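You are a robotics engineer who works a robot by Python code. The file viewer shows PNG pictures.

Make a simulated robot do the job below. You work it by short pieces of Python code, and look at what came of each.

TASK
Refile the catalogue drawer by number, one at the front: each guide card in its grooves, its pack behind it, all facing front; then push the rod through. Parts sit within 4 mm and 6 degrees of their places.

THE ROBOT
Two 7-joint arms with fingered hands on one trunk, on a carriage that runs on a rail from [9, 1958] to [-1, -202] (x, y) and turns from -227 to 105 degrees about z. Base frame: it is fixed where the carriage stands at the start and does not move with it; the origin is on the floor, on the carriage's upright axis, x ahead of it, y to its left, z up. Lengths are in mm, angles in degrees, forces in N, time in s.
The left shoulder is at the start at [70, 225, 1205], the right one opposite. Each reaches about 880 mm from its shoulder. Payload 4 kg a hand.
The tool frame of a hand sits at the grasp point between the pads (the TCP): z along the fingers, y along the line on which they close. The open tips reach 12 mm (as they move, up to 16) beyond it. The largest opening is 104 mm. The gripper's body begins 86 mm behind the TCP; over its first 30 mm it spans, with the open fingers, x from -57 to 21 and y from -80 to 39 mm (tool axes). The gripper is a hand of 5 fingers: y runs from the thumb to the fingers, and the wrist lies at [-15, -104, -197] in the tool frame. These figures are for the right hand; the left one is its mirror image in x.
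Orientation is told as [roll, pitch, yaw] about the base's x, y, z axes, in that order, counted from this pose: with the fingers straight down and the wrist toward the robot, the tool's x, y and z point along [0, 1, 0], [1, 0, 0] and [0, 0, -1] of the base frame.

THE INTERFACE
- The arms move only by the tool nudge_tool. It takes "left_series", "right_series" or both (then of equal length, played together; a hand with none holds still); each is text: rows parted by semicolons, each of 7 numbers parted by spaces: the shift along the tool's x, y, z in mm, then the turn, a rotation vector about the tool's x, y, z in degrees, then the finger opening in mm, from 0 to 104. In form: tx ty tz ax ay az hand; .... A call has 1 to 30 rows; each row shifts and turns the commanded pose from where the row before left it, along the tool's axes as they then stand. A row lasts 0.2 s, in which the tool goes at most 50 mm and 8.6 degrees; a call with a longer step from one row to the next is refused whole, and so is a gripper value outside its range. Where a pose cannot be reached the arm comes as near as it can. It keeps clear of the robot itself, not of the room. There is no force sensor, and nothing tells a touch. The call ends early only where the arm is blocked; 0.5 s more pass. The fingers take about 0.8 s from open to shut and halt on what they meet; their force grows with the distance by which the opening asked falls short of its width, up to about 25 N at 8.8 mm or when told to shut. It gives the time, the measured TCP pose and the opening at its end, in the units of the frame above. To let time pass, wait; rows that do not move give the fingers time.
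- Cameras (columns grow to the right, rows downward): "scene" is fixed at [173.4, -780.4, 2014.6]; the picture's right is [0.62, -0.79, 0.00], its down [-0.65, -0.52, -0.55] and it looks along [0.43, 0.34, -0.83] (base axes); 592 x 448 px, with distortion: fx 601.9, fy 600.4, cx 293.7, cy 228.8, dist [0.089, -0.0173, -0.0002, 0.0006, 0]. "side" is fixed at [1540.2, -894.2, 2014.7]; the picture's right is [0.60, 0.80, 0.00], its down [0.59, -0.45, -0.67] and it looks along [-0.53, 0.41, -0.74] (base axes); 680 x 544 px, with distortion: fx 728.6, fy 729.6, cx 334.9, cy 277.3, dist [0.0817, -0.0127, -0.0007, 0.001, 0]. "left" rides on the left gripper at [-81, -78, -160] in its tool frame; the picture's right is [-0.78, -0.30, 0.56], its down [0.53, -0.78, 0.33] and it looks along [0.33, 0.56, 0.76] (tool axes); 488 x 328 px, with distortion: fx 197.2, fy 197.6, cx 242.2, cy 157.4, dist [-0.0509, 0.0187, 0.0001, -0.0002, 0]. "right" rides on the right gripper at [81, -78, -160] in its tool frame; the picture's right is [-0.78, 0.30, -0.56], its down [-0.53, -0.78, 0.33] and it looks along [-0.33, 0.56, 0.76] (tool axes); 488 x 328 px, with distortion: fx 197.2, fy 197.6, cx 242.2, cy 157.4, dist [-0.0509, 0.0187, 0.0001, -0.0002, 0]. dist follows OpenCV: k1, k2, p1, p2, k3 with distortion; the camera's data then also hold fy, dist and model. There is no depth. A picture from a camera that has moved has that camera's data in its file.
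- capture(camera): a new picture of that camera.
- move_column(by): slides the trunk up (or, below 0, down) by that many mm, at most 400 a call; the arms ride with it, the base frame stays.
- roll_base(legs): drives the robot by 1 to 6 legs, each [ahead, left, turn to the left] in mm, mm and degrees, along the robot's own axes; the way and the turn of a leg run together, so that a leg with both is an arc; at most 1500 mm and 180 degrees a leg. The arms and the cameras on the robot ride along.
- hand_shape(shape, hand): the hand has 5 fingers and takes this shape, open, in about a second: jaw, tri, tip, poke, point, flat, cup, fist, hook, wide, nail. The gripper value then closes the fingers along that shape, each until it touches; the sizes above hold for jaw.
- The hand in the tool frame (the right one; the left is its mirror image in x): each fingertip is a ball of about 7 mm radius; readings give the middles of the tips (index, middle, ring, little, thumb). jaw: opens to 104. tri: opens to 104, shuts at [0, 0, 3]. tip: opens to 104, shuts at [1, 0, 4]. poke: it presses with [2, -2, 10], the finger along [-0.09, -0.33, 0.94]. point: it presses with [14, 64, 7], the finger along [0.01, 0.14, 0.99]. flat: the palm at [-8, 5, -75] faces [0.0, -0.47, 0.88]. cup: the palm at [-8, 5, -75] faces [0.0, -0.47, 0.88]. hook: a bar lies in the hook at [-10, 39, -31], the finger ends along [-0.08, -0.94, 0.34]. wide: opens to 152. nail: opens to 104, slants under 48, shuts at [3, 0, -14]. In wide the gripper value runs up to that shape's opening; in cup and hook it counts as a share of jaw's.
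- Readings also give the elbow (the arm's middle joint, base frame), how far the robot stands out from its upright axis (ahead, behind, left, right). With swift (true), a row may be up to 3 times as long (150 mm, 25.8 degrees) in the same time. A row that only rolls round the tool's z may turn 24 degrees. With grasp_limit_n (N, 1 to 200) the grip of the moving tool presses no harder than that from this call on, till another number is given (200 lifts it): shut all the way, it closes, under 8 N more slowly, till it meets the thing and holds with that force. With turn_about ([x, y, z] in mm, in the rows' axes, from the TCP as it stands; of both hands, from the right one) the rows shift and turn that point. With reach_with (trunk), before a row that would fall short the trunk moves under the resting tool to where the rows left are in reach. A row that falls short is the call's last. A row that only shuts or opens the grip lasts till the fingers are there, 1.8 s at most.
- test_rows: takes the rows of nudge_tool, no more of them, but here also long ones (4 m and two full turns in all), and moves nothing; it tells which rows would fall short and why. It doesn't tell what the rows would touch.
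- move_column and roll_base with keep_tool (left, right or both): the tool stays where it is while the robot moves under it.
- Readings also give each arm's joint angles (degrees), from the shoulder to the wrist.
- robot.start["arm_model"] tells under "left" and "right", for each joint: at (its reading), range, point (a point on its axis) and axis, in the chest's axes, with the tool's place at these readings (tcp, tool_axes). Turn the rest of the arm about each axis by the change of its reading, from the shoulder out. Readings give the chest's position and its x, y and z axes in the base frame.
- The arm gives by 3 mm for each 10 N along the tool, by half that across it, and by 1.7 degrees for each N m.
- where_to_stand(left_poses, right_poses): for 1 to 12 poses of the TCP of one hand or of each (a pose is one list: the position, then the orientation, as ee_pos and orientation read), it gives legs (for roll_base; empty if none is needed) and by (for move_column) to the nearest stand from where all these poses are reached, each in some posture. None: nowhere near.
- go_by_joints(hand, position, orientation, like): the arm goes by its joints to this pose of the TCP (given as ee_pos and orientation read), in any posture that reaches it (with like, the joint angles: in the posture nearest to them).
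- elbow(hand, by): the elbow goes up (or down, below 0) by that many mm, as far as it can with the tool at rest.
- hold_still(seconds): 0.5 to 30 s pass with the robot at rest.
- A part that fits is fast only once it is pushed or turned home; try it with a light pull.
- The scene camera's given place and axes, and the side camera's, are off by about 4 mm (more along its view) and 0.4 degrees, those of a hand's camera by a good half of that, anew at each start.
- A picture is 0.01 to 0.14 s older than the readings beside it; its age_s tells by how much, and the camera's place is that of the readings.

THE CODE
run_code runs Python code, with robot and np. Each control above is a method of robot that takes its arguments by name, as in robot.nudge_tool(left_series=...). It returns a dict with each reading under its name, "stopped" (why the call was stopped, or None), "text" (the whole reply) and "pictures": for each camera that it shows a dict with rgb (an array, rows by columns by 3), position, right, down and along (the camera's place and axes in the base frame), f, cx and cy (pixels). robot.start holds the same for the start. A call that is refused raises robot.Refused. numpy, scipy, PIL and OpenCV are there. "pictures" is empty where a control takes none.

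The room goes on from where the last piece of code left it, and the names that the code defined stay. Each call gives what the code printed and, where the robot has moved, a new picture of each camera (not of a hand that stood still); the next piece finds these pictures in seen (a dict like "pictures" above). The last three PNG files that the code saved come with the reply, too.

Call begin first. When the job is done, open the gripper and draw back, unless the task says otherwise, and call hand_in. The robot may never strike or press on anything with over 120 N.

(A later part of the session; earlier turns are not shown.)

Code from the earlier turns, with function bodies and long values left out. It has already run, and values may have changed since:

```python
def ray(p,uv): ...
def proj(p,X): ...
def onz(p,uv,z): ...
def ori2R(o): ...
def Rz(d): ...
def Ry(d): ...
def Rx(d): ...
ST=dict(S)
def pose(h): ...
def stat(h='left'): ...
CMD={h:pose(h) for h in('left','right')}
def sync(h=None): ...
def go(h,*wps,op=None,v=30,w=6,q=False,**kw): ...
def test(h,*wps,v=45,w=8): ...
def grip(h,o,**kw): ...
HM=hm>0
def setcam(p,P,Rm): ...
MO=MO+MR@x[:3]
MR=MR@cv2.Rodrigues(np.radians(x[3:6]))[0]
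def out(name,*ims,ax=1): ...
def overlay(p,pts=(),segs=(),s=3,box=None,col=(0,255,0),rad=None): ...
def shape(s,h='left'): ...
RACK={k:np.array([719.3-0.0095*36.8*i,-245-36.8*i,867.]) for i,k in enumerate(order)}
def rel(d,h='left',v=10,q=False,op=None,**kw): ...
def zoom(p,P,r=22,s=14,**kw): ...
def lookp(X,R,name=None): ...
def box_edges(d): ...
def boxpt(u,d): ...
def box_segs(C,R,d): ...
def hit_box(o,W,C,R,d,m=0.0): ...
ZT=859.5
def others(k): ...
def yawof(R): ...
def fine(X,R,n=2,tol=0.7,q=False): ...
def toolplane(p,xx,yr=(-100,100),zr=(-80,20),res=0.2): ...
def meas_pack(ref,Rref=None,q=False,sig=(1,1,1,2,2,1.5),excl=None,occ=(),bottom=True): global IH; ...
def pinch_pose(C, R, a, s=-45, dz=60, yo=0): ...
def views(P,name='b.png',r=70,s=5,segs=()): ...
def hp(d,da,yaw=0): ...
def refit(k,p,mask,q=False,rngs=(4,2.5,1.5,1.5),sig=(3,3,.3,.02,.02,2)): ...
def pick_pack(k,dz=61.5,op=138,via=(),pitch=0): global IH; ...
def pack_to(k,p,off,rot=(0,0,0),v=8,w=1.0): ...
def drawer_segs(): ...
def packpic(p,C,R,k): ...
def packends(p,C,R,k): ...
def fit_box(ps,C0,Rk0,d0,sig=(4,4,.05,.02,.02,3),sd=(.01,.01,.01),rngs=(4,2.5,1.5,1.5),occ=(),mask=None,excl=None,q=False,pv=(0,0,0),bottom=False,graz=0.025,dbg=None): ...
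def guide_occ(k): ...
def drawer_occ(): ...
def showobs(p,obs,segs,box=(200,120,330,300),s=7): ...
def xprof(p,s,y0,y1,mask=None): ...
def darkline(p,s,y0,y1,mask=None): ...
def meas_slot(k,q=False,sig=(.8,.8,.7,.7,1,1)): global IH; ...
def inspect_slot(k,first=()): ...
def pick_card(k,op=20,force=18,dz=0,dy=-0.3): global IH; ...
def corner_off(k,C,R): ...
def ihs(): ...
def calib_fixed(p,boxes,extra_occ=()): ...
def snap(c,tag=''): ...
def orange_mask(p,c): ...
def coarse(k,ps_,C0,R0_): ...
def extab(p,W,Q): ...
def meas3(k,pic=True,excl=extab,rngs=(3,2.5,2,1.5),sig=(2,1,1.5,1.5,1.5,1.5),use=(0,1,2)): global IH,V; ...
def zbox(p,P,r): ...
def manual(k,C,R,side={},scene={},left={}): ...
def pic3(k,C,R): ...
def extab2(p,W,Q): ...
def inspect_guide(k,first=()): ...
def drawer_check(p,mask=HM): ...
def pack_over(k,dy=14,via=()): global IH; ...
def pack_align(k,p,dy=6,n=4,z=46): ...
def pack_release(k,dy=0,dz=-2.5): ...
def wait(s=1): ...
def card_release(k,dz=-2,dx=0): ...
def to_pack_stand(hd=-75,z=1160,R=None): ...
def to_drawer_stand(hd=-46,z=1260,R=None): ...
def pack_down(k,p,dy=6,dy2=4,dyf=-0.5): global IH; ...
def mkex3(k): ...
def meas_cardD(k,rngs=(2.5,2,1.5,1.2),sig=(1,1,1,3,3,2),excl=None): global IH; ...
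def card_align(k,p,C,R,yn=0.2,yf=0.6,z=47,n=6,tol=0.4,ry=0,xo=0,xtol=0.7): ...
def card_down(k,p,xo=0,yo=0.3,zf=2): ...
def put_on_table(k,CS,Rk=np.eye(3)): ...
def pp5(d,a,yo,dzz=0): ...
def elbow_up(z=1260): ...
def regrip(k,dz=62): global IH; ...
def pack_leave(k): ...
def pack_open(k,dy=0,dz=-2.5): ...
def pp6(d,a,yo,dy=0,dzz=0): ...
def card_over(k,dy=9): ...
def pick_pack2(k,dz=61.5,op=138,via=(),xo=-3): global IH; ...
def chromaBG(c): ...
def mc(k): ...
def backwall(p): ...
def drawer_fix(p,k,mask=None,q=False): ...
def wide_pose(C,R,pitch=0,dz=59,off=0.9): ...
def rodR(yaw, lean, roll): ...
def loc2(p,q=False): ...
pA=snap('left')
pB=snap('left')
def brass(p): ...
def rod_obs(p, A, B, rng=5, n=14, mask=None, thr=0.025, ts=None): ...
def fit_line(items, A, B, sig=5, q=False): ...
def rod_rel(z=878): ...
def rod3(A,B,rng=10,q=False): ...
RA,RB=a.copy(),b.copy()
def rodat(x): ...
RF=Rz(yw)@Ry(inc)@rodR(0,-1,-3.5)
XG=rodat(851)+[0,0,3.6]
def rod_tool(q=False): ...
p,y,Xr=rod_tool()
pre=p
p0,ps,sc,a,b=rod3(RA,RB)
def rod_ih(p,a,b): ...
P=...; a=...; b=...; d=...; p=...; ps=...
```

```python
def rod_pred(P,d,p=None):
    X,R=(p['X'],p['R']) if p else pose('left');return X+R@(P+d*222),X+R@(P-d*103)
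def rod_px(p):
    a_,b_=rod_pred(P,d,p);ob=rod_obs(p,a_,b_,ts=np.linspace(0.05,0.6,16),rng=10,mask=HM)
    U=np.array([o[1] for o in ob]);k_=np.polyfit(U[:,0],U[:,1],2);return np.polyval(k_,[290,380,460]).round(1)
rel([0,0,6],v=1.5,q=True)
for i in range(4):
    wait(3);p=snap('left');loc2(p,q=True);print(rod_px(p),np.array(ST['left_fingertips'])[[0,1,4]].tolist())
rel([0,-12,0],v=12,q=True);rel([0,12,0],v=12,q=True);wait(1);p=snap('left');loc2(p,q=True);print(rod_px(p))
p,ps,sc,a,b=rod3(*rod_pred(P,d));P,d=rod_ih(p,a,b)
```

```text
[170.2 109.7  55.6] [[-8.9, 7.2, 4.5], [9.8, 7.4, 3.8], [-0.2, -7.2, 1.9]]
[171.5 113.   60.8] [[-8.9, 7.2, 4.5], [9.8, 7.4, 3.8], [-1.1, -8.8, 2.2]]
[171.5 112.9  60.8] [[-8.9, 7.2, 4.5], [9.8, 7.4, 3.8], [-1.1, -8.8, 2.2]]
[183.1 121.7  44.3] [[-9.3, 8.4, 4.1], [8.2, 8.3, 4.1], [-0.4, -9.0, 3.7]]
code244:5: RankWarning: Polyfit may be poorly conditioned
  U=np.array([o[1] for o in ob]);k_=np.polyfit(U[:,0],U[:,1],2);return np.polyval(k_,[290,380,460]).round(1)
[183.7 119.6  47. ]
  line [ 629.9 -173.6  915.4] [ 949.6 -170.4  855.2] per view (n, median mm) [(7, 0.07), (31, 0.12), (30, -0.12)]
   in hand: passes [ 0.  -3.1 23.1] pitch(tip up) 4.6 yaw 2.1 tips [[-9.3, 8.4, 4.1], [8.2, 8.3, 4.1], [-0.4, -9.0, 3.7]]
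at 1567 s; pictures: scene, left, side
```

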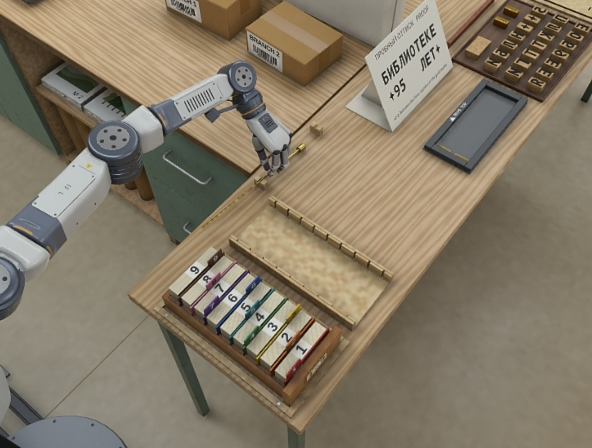

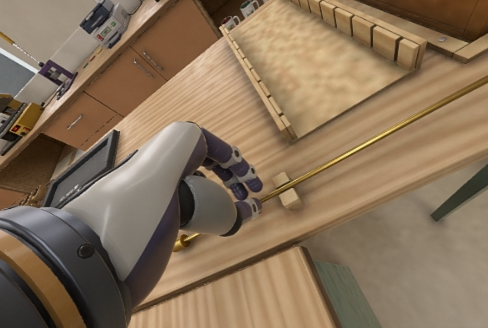

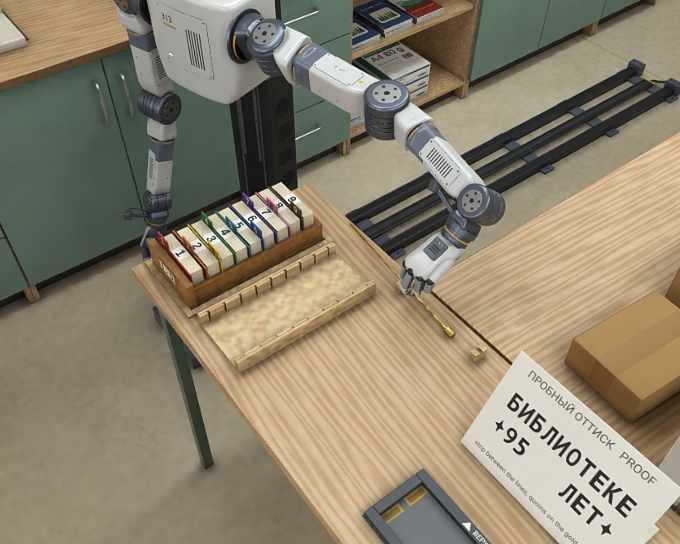

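```python
grip('left',14);rel([0,0,40],v=8,q=True);wait(0.6)
p,ps,sc,a,b=rod3(RA,RB);RA,RB=a.copy(),b.copy()
out('b.png',overlay(ps,s=6,box=(325,205,505,365),segs=[(a,b)]))
r=go('left',([830,-230,1010],rodR(0,0,20)),v=15,w=5)
shape('hook');wait(0.5);print(ST['left_opening'],ST['left_fingertips'])
p=snap('left');ps=snap('side');sc=snap('scene');u=proj(ps,pose('left')[0])[0].astype(int);v=proj(sc,pose('left')[0])[0].astype(int)
out('a.png',overlay(ps,s=6,box=(u[0]-50,u[1]-90,u[0]+70,u[1]+30)),overlay(sc,s=6,box=(v[0]-70,v[1]-80,v[0]+50,v[1]+40)))
```

```text
opening 13.3
  line [ 632.3 -161.9  895. ] [ 956.7 -177.8  866.8] per view (n, median mm) [(26, 0.01), (38, 0.29), (39, -0.27)]
left t=1572 [ 829.6 -227.3 1012.2] [ -0.2  19.7 -89.8] open 13.2 q [  89.   80.  -56.   42.   79. -102.  -56.] elb [ 574.  -62. 1123.] base [-3.9, -87.2, -73.4] chest z 1115.0
   err [-0.4  2.7  2.2] [-0.3  0.2  0.3]
hook 39.9 [[-8.6, 34.3, -17.4], [11.3, 38.1, -8.7], [28.1, 36.2, -13.1], [46.9, 24.7, -28.1], [-49.9, 50.2, -43.5]]
39.9 [[-8.4, 33.3, -16.7], [11.2, 36.8, -9.6], [28.1, 32.0, -15.1], [47.2, 20.6, -29.8], [-49.0, 49.2, -41.3]]
at 1574 s; pictures: scene, left, side, b.png, a.png
```

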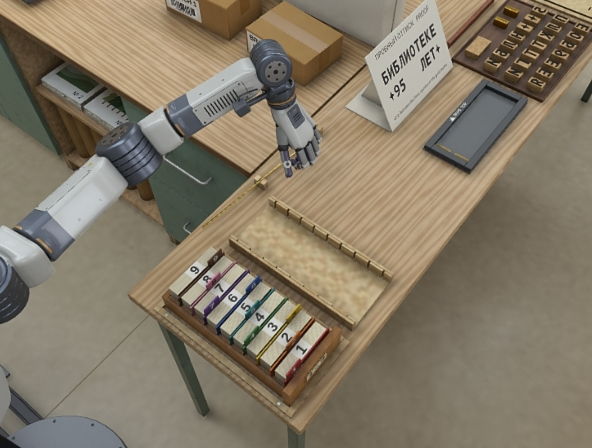

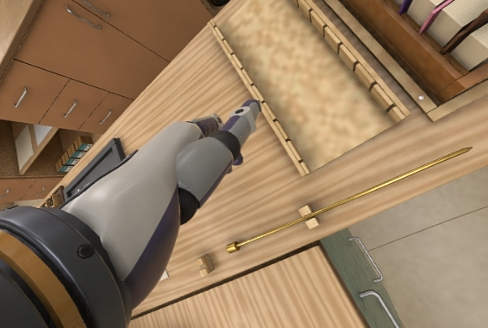

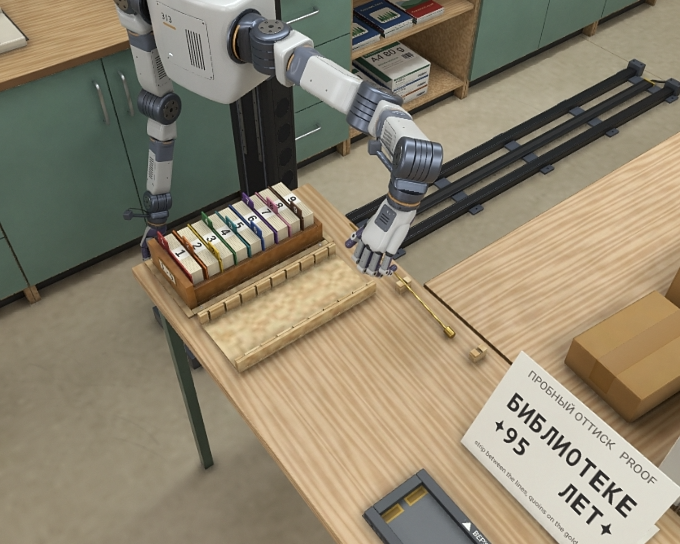

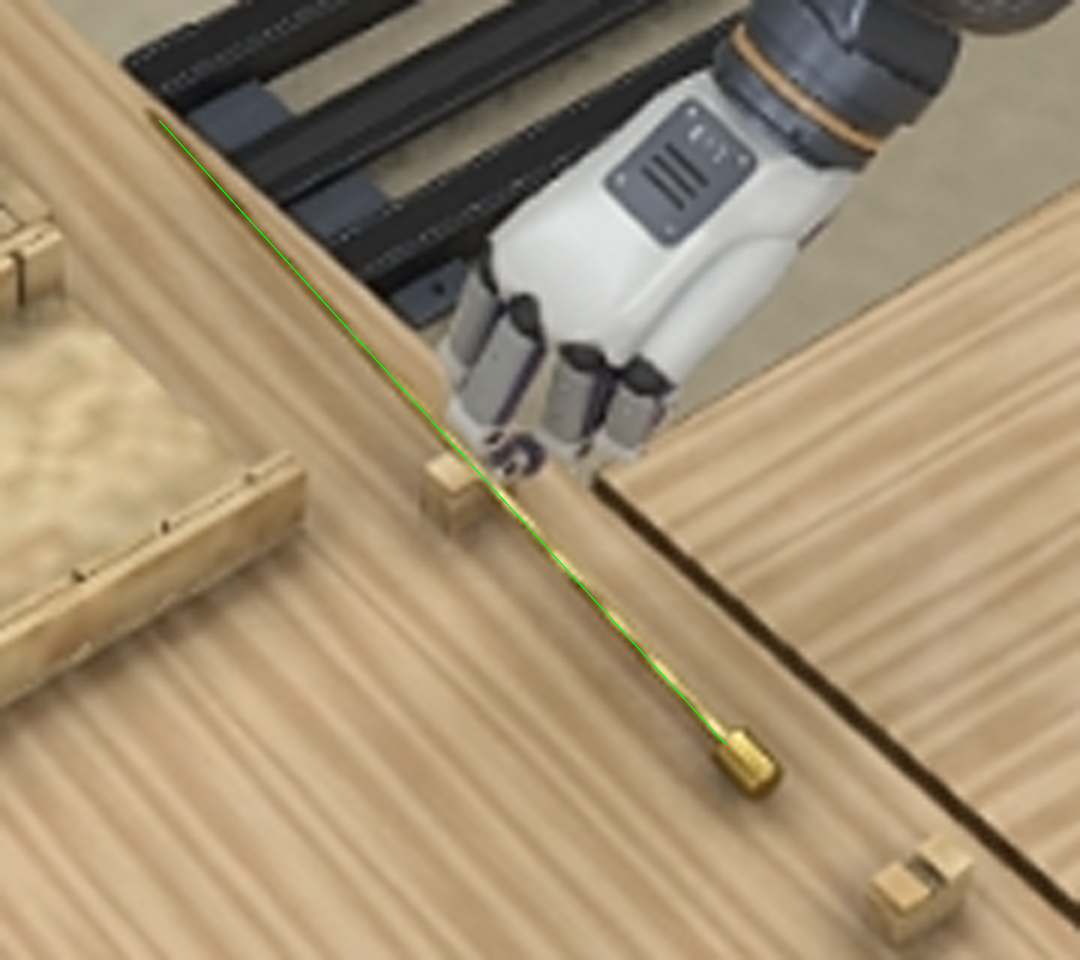

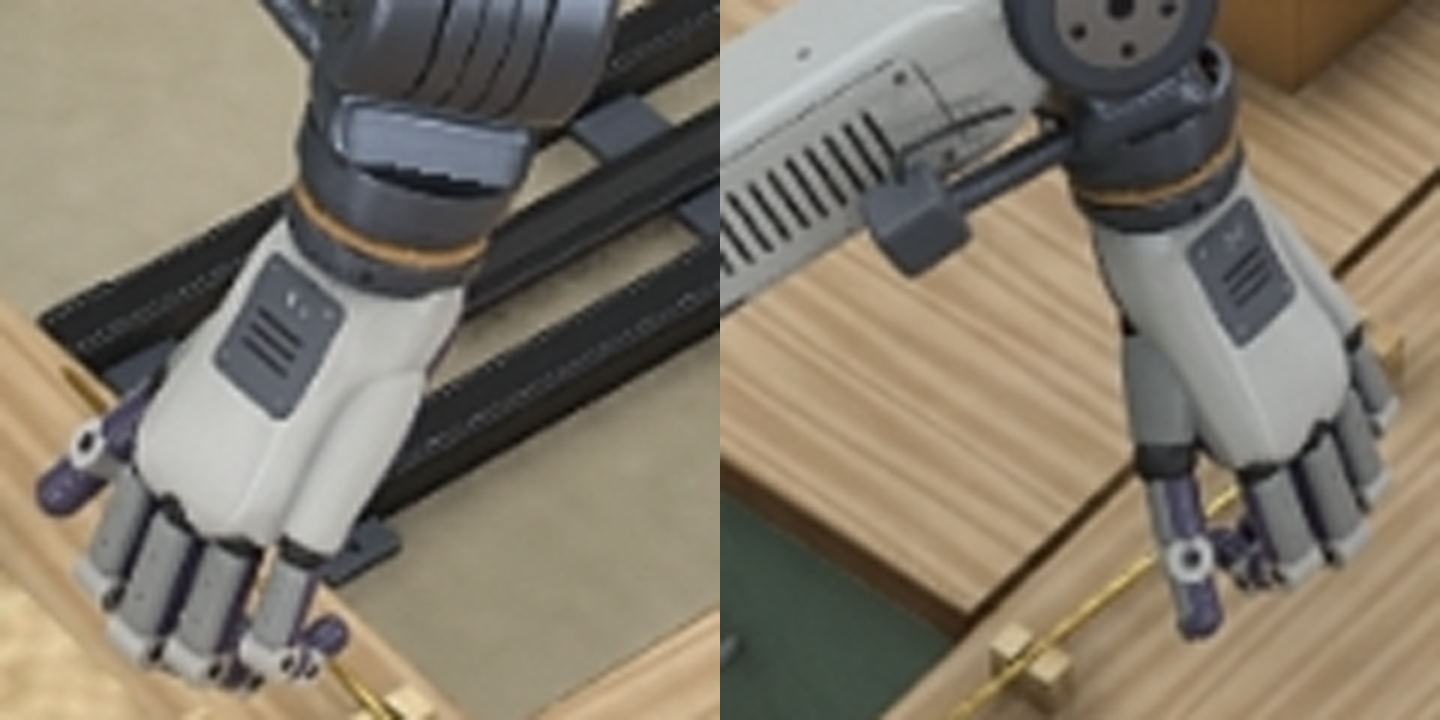

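```python
def tool_pt(uv,x):
    c=dict(pB);setcam(c,MO,MR);o,d_=ray(c,uv);return o+d_*(x-o[0])/d_[0]
print('index DIP',tool_pt((251.7,169.7),-16.5),'PIP',tool_pt((235.7,152.9),-17),'thumb IP',tool_pt((254,206.5),-9))
ims=[];ims2=[]
def look_hand():
    p=snap('left');ps=snap('side');sc=snap('scene');u=proj(ps,pose('left')[0])[0].astype(int);v=proj(sc,pose('left')[0])[0].astype(int)
    return np.concatenate([overlay(p,s=4,box=(160,90,290,220)),overlay(ps,s=8,box=(u[0]-30,u[1]-45,u[0]+35,u[1]+20)),overlay(sc,s=8,box=(v[0]-40,v[1]-40,v[0]+25,v[1]+25))],1)
for o in (70,35,0):
    grip('left',o,grasp_limit_n=8);wait(1.0);print('hook',o,ST['left_opening'],ST['left_fingertips']);ims.append(look_hand())
shape('jaw')
for o in (20,2.5,0):
    grip('left',o);wait(1.5);print('jaw',o,ST['left_opening'],ST['left_fingertips']);ims2.append(look_hand())
out('a.png',*ims,ax=0);out('b.png',*ims2[1:],ax=0)
```

```text
index DIP [-16.5  18.4  -7.1] PIP [-17.   28.9 -28.8] thumb IP [ -9.  -17.2 -14.1]
opening 27.2
hook 70 27.0 [[-7.4, 17.1, -27.1], [11.3, 19.2, -20.9], [28.3, 14.8, -26.1], [45.5, 7.9, -39.1], [-49.4, 48.6, -40.9]]
opening 15.1
hook 35 13.4 [[-7.2, 7.7, -38.8], [10.0, 7.7, -35.9], [27.2, 4.9, -41.1], [44.1, 1.4, -51.9], [-49.6, 48.4, -41.9]]
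opening 3.2
hook 0 1.7 [[-7.3, 3.2, -54.2], [10.1, 3.7, -51.7], [27.2, 1.0, -56.1], [44.5, -1.3, -59.7], [-39.0, 53.5, -44.0]]
jaw 94.4 [[-7.1, 54.1, 4.6], [11.1, 51.9, 4.1], [27.3, 51.8, 0.9], [44.9, 48.7, -15.3], [-7.7, -52.5, 4.2]]
opening 20.0
jaw 20 22.5 [[-6.2, 16.9, 3.5], [10.8, 17.1, 4.1], [26.5, 17.9, -0.3], [43.5, 19.6, -12.2], [-0.1, -18.0, 2.5]]
opening 1.7
jaw 2.5 2.0 [[-5.9, 7.9, 4.3], [11.0, 7.9, 3.8], [27.6, 9.7, 0.3], [43.6, 11.3, -11.5], [-0.5, -9.0, 2.0]]
opening 0.0
jaw 0 0.0 [[-6.3, 4.9, 3.9], [10.7, 4.2, 3.8], [26.7, 3.8, 0.2], [42.0, 4.7, -12.5], [0.9, -1.8, 2.1]]
at 1592 s; pictures: scene, left, side, a.png, b.png
```

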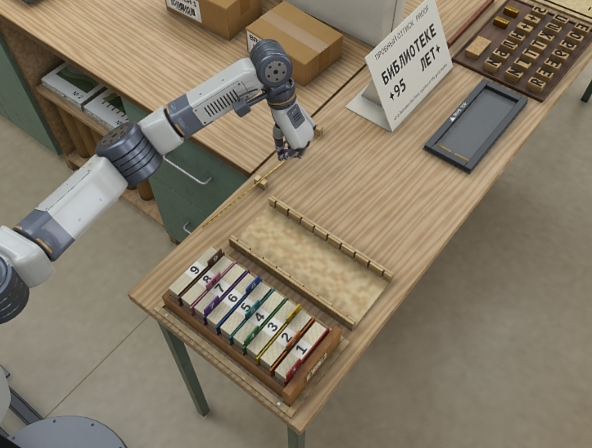

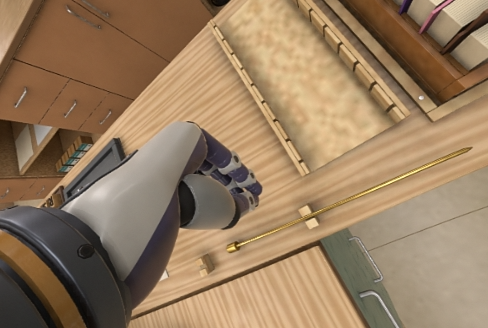

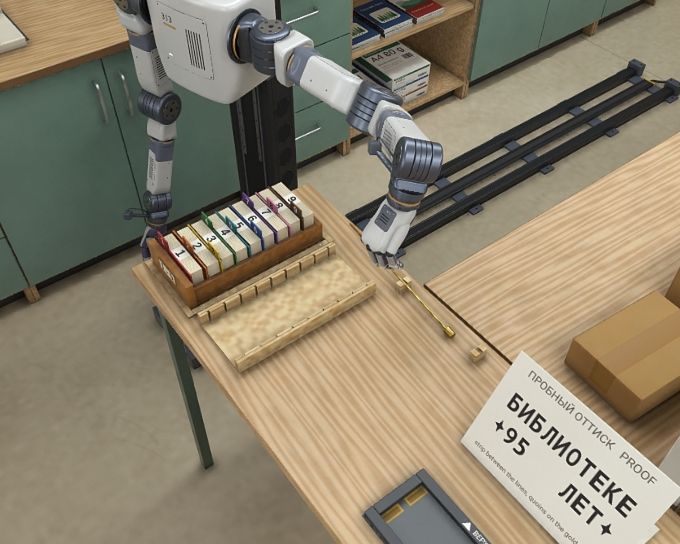

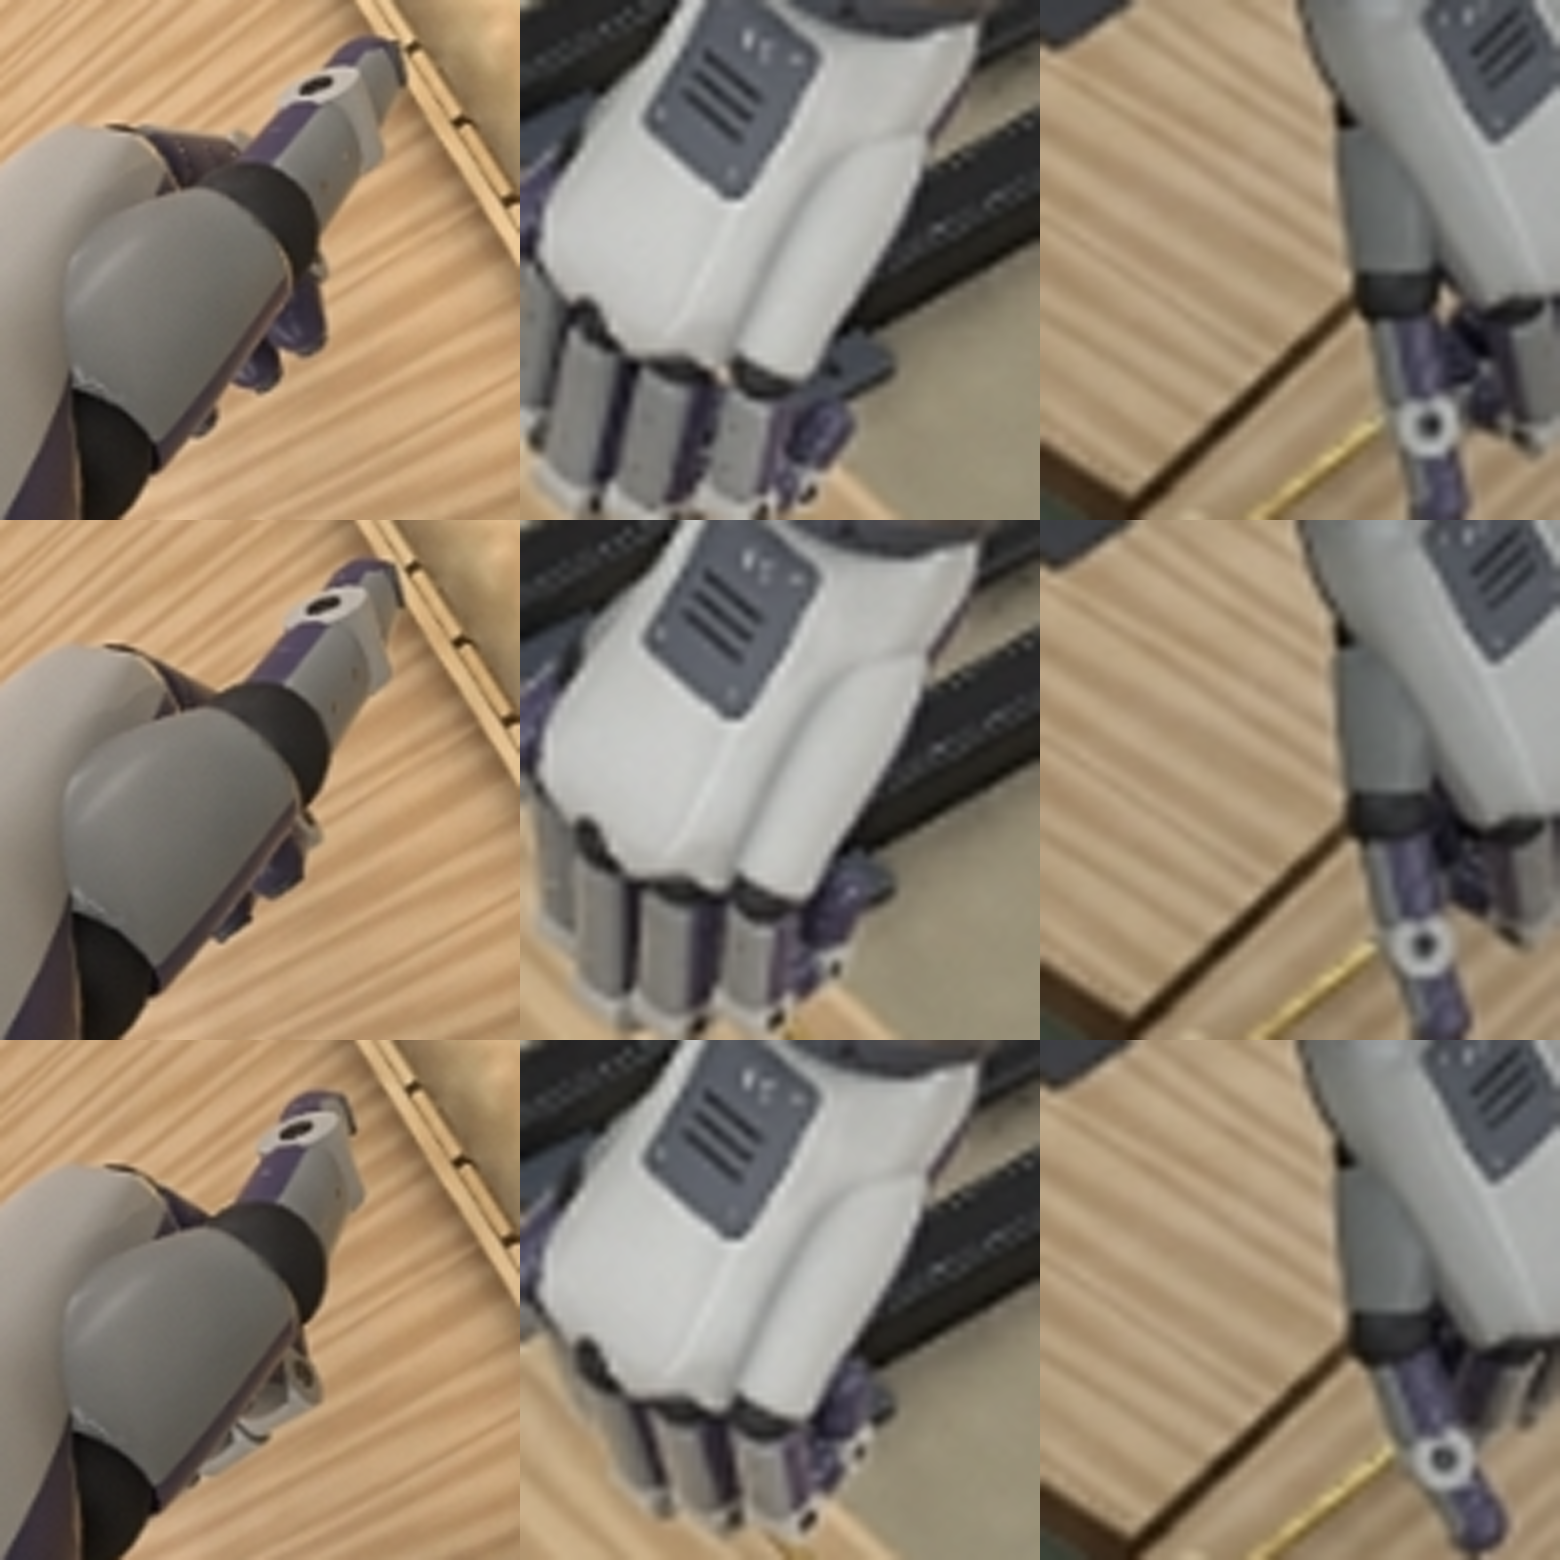

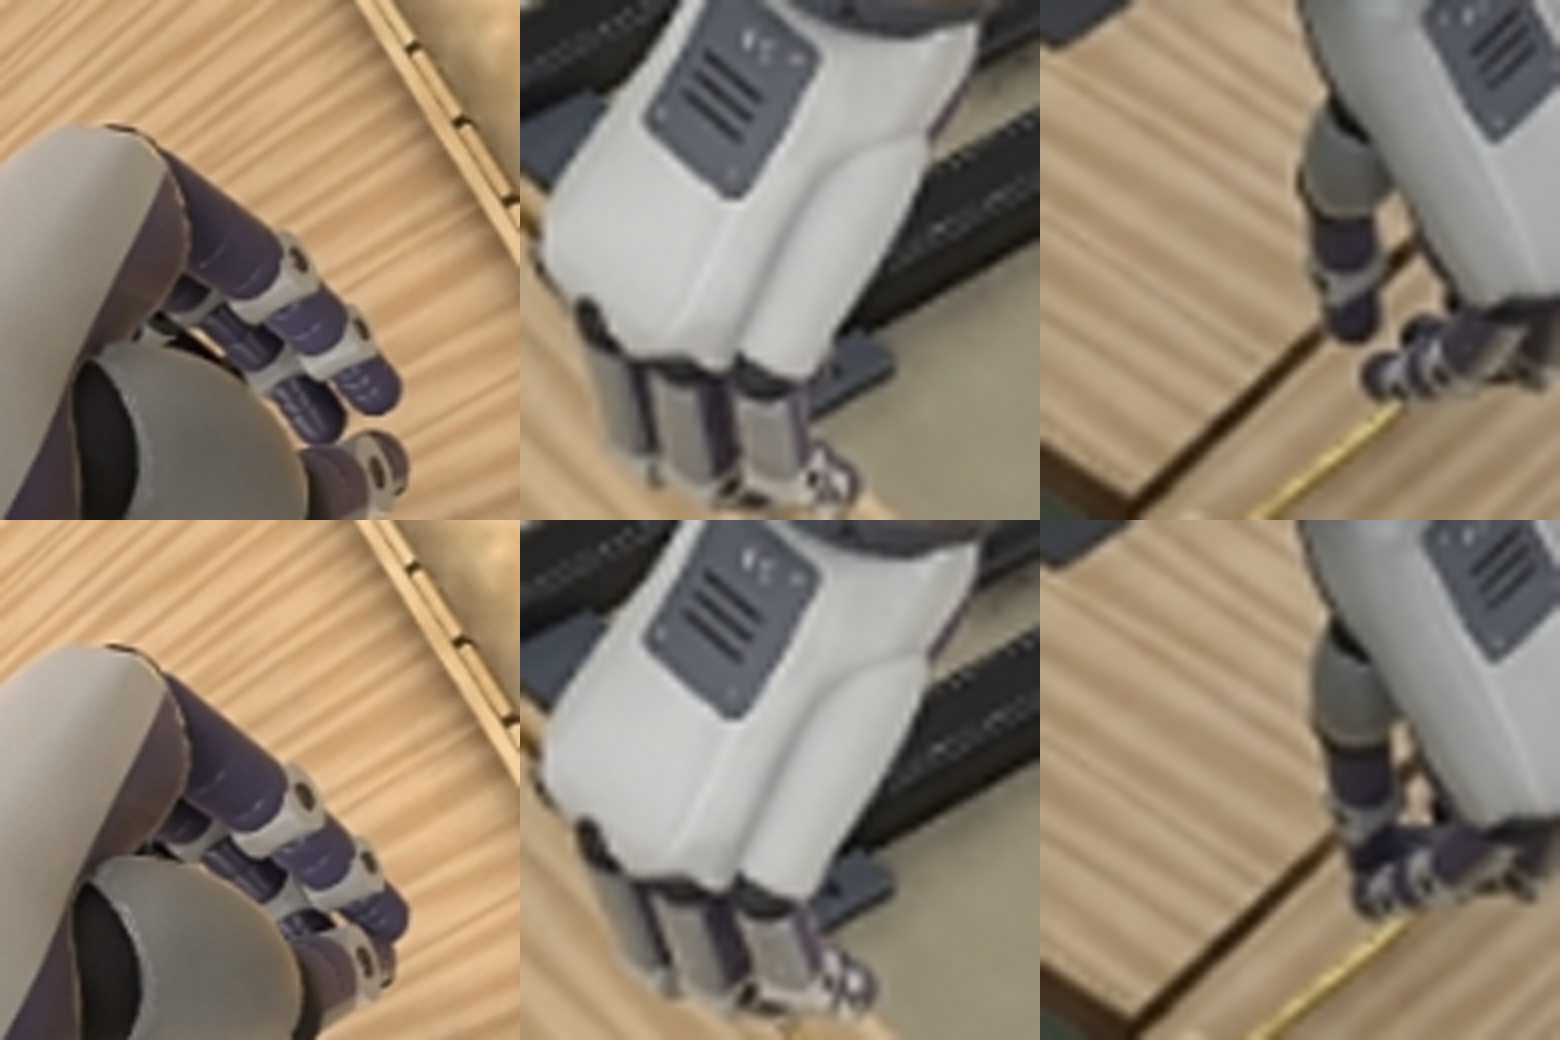

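```python
shape('hook');grip('left',104,grasp_limit_n=8);wait(1.5);print(ST['left_fingertips'],ST['left_opening'])
FT=np.array(ST['left_fingertips'])
print('rack rear end',onz(pA,(356,177),859.5),onz(pA,(346,172),885), RACK[1],max(RACK[k][1] for k in RACK))
yw=np.degrees(np.arctan2(RB[1]-RA[1],RB[0]-RA[0]))
def hookR(lean,roll,yo=0): return Rz(yw+yo)@Ry(-lean)@Rx(roll)@ori2R([0,0,-90])
dd=np.array([0.08,0.94,-0.34]);DIP=FT[:4]+dd*np.array([-1,1,1])*17
for roll in(0,10,20):
  for lean in(-12,-16,-20):
    Rt=hookR(lean,roll);T=FT@Rt.T;D=DIP@Rt.T;z0=min(T[:4,2].min(),D[:,2].min())-8.5-ZT
    T=T+[700-T[3,0],0,-z0];print(roll,lean,'x',T[:,0].round(),'tip z above table',(T[:,2]-ZT).round(1),'rod minus tip',np.array([rodat(t[0])[2]-t[2] for t in T]).round(1),'y rel',(T[:,1]-T[1,1]).round(1))
```

```text
hook 40.1 [[-7.4, 34.0, -16.5], [9.9, 39.5, -9.9], [29.5, 36.0, -13.2], [47.5, 25.7, -28.0], [-48.6, 50.1, -42.7]]
opening 40.1
[[-8.1, 33.3, -16.0], [10.5, 37.4, -10.5], [29.2, 31.7, -15.1], [47.2, 20.6, -30.9], [-49.8, 48.8, -41.8]] 39.9
rack rear end [ 791.5 -229.7  859.5] [ 792.2 -231.   885. ] [ 719.3 -245.   867. ] -245.0
0 -12 x [642. 659. 679. 700. 606.] tip z above table [17.7  8.5  9.1 20.8 51.7] rod minus tip [ 16.9  24.7  22.4   8.8 -13.8] y rel [ 4.9  0.   4.8 14.8 -8.8]
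0 -16 x [642. 658. 678. 700. 608.] tip z above table [19.6  9.2  8.5 18.7 55.9] rod minus tip [ 15.   24.   23.1  10.9 -18.3] y rel [ 4.9  0.   4.8 14.8 -9. ]
0 -20 x [642. 658. 677. 700. 611.] tip z above table [22.1 10.6  8.5 17.2 60.6] rod minus tip [ 12.5  22.7  23.1  12.4 -23.3] y rel [ 4.9  0.   4.8 14.8 -9.1]
10 -12 x [642. 659. 678. 700. 605.] tip z above table [18.4  8.5 10.  23.4 49.3] rod minus tip [ 16.3  24.7  21.5   6.3 -11.3] y rel [  3.9   0.    3.9  11.  -14.1]
10 -16 x [642. 658. 678. 700. 607.] tip z above table [19.5  8.5  8.7 20.5 52.8] rod minus tip [ 15.2  24.8  22.9   9.1 -15.1] y rel [  3.9   0.    3.9  11.  -14.2]
10 -20 x [642. 657. 677. 700. 610.] tip z above table [21.8  9.7  8.5 18.8 57.4] rod minus tip [ 12.9  23.7  23.2  10.9 -19.9] y rel [  3.8   0.    3.9  10.9 -14.4]
20 -12 x [642. 659. 678. 700. 604.] tip z above table [18.8  8.5 10.7 25.2 46. ] rod minus tip [15.9 24.7 20.8  4.4 -8. ] y rel [  2.8   0.    2.8   6.8 -18.8]
20 -16 x [642. 657. 677. 700. 606.] tip z above table [19.9  8.5  9.4 22.3 49.6] rod minus tip [ 14.8  24.8  22.2   7.3 -11.8] y rel [  2.8   0.    2.8   6.7 -18.9]
20 -20 x [641. 657. 676. 700. 608.] tip z above table [21.5  9.   8.5 19.9 53.6] rod minus tip [ 13.2  24.4  23.2   9.8 -15.9] y rel [  2.7   0.    2.8   6.7 -19. ]
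at 1595 s; pictures: scene, left, side
```

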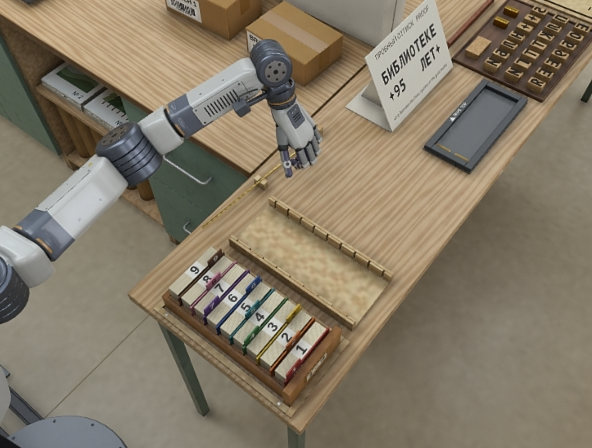

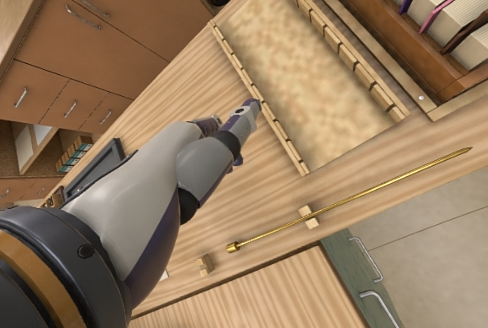

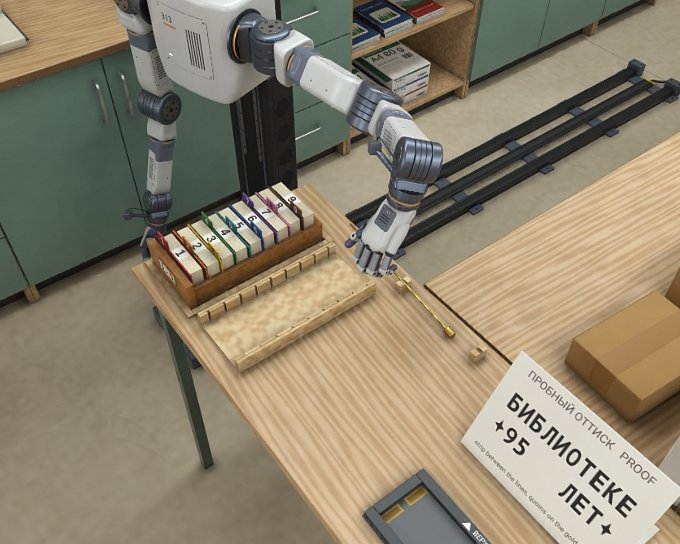

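```python
TL=np.array([47.2,21.5,-30.])
def hook_pose(Pl,lean,roll,yo=0):
    Rt=hookR(lean,roll,yo);return np.array(Pl,float)-Rt@TL,Rt
P0=np.array([715,rodat(715)[1]-13.5,ZT+19.5])
sync('left')
test('left',hook_pose(P0+[0,0,70],-20,10),hook_pose(P0,-20,10),hook_pose(P0+[0,25,25],-20,40),hook_pose(P0+[140,20,35],-20,40))
r=go('left',hook_pose(P0+[0,0,80],-20,10),(*hook_pose(P0+[0,0,25],-20,10),8),v=15,w=5);wait(0.7)
p=snap('left');Xr=p['X'].copy();loc2(p);print('little tip',p['X']+p['R']@TL,Xr+p['R']@TL,'want',P0+[0,0,25])
def two(P,name='a.png',segs=(),r=55,s=7):
    ps=snap('side');sc=snap('scene');out(name,zoom(ps,P,r=r,s=s,segs=segs),zoom(sc,P,r=r,s=s,segs=segs))
two(P0+[0,0,25])
```

```text
left hand would fall short: row 15 (row 15: the arm is stretched; short by 6.0 mm and 0.0 degrees; no clear posture reaches the last pose from here; it does with the tool turned by [14.0, -17.0, -20.0] degrees about the base axes; with reach_with the robot looks for a place from which the rows are in reach)
left fingertips at the last pose, as now bent (base frame): [[799.0, -157.0, 915.0], [813.0, -157.0, 902.0], [834.0, -156.0, 902.0], [857.0, -160.0, 914.0], [761.0, -184.0, 938.0]]
left t=1600 [ 664.8 -149.9  894.5] [-19.9   9.2 -96.3] open 39.9 q [ 83. 114. -91.  83. 127. -80. -50.] elb [ 509.  118. 1126.] base [-3.9, -87.2, -73.4] chest z 1114.9
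   err [ 1.6  0.6 -1.4] [-0.2 -0.4 -0.1]
  loc n=19 near=11 TCP [666.45, -149.4, 894.87] reading [664.6, -149.9, 894.8] drot [0.11, -0.11, -0.12] sig [0.35, 0.61, 0.58, 0.04, 0.08, 0.04]
little tip [ 718.1 -178.5  903.5] [ 716.2 -179.   903.4] want [ 715.  -179.5  904. ]
at 1600 s; pictures: scene, left, side, a.png
```

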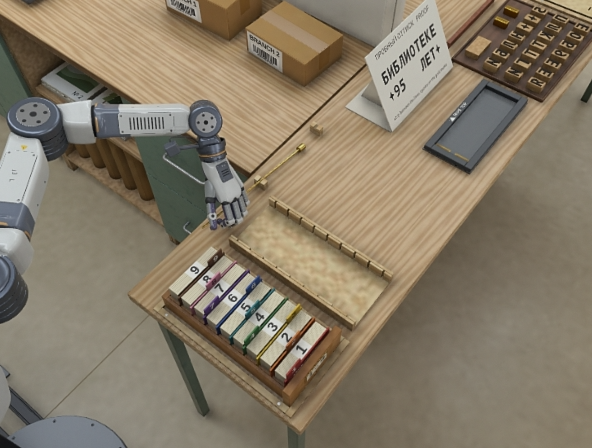

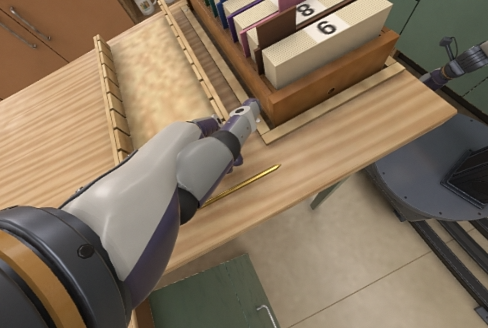

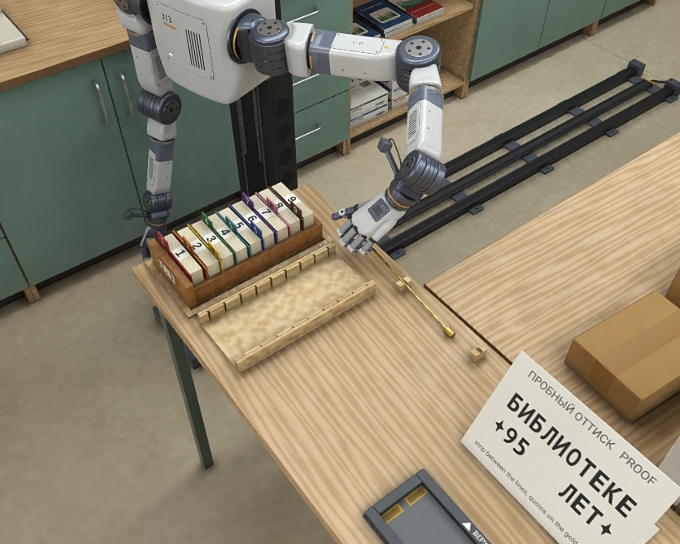

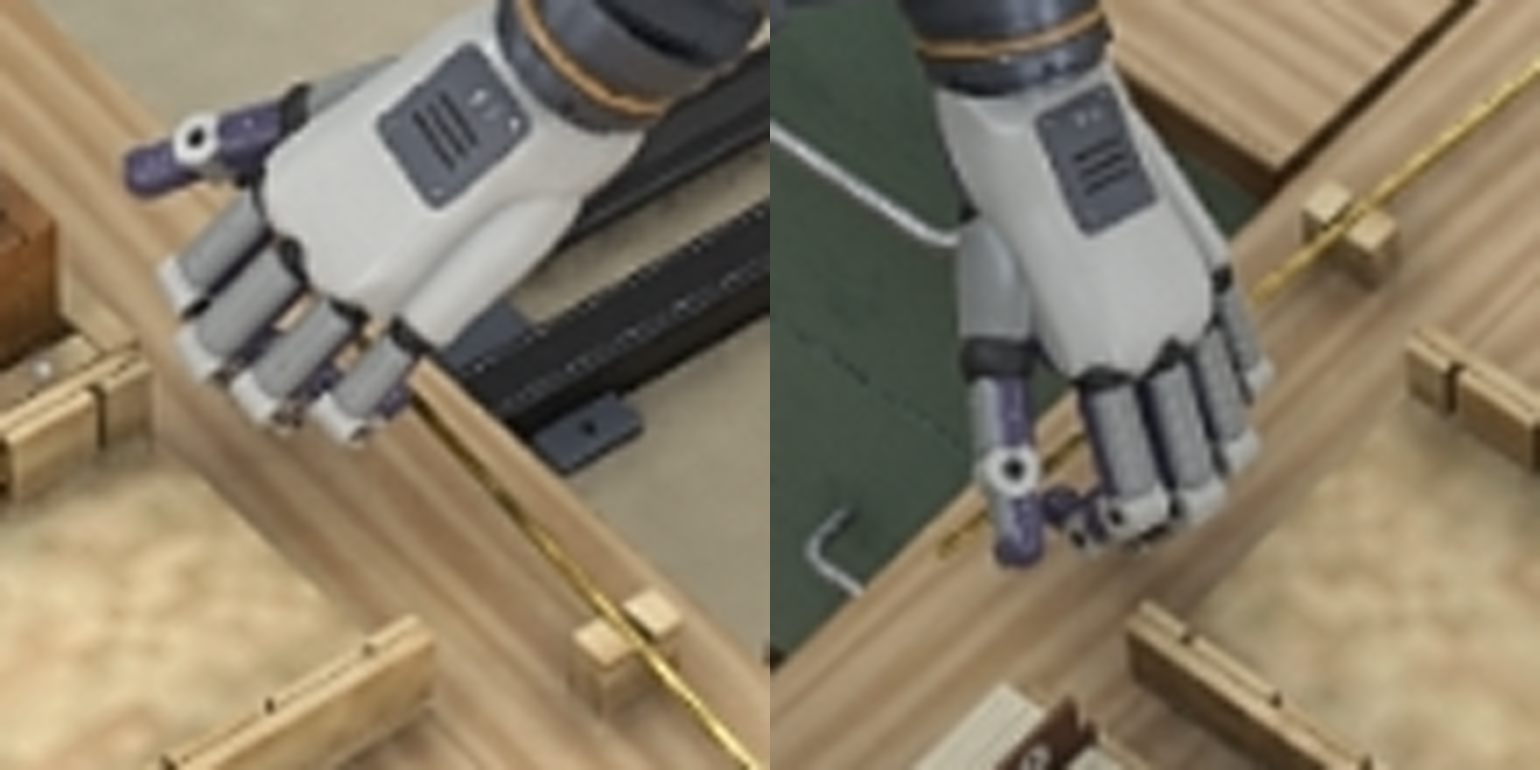

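```python
sync('left');X,R_=pose('left');CMD['left']=((X+p['X'])/2,R_)
r=go('left',hook_pose(P0+[0,0,0.5],-20,10),v=5,q=True);wait(0.5);p1=snap('left');print(np.array(ST['left_fingertips']).tolist());X,R_=pose('left');print((np.array(ST['left_fingertips'])@R_.T+X).round(1))
r=go('left',hook_pose(P0+[0,17,0.5],-20,10),v=3,q=True);wait(0.6);X,R_=pose('left');print((np.array(ST['left_fingertips'])@R_.T+X).round(1))
p,ps,sc,a,b=rod3(RA,RB)
two(P0+[0,10,10],segs=[(a,b)]);out('b.png',*[overlay(q_,s=6,box=(180,90,310,220)) for q_ in(p1,p)])
```

```text
[[-8.1, 33.3, -16.0], [10.5, 37.4, -10.5], [29.2, 31.7, -15.1], [47.2, 20.6, -30.9], [-49.8, 48.8, -41.8]]
[[ 656.8 -186.7  881.5]
 [ 672.1 -190.5  869.5]
 [ 691.8 -186.7  868.3]
 [ 715.  -179.8  878.7]
 [ 624.3 -204.9  916.9]]
[[ 655.1 -170.9  881.5]
 [ 670.4 -174.7  869.5]
 [ 690.1 -170.9  868.3]
 [ 713.3 -164.   878.7]
 [ 622.6 -189.1  916.9]]
  line [ 632.5 -162.6  897.2] [ 957.  -181.6  872.4] per view (n, median mm) [(2, -0.01), (26, 0.19), (23, -0.18)]
at 1604 s; pictures: scene, left, side, a.png, b.png
```

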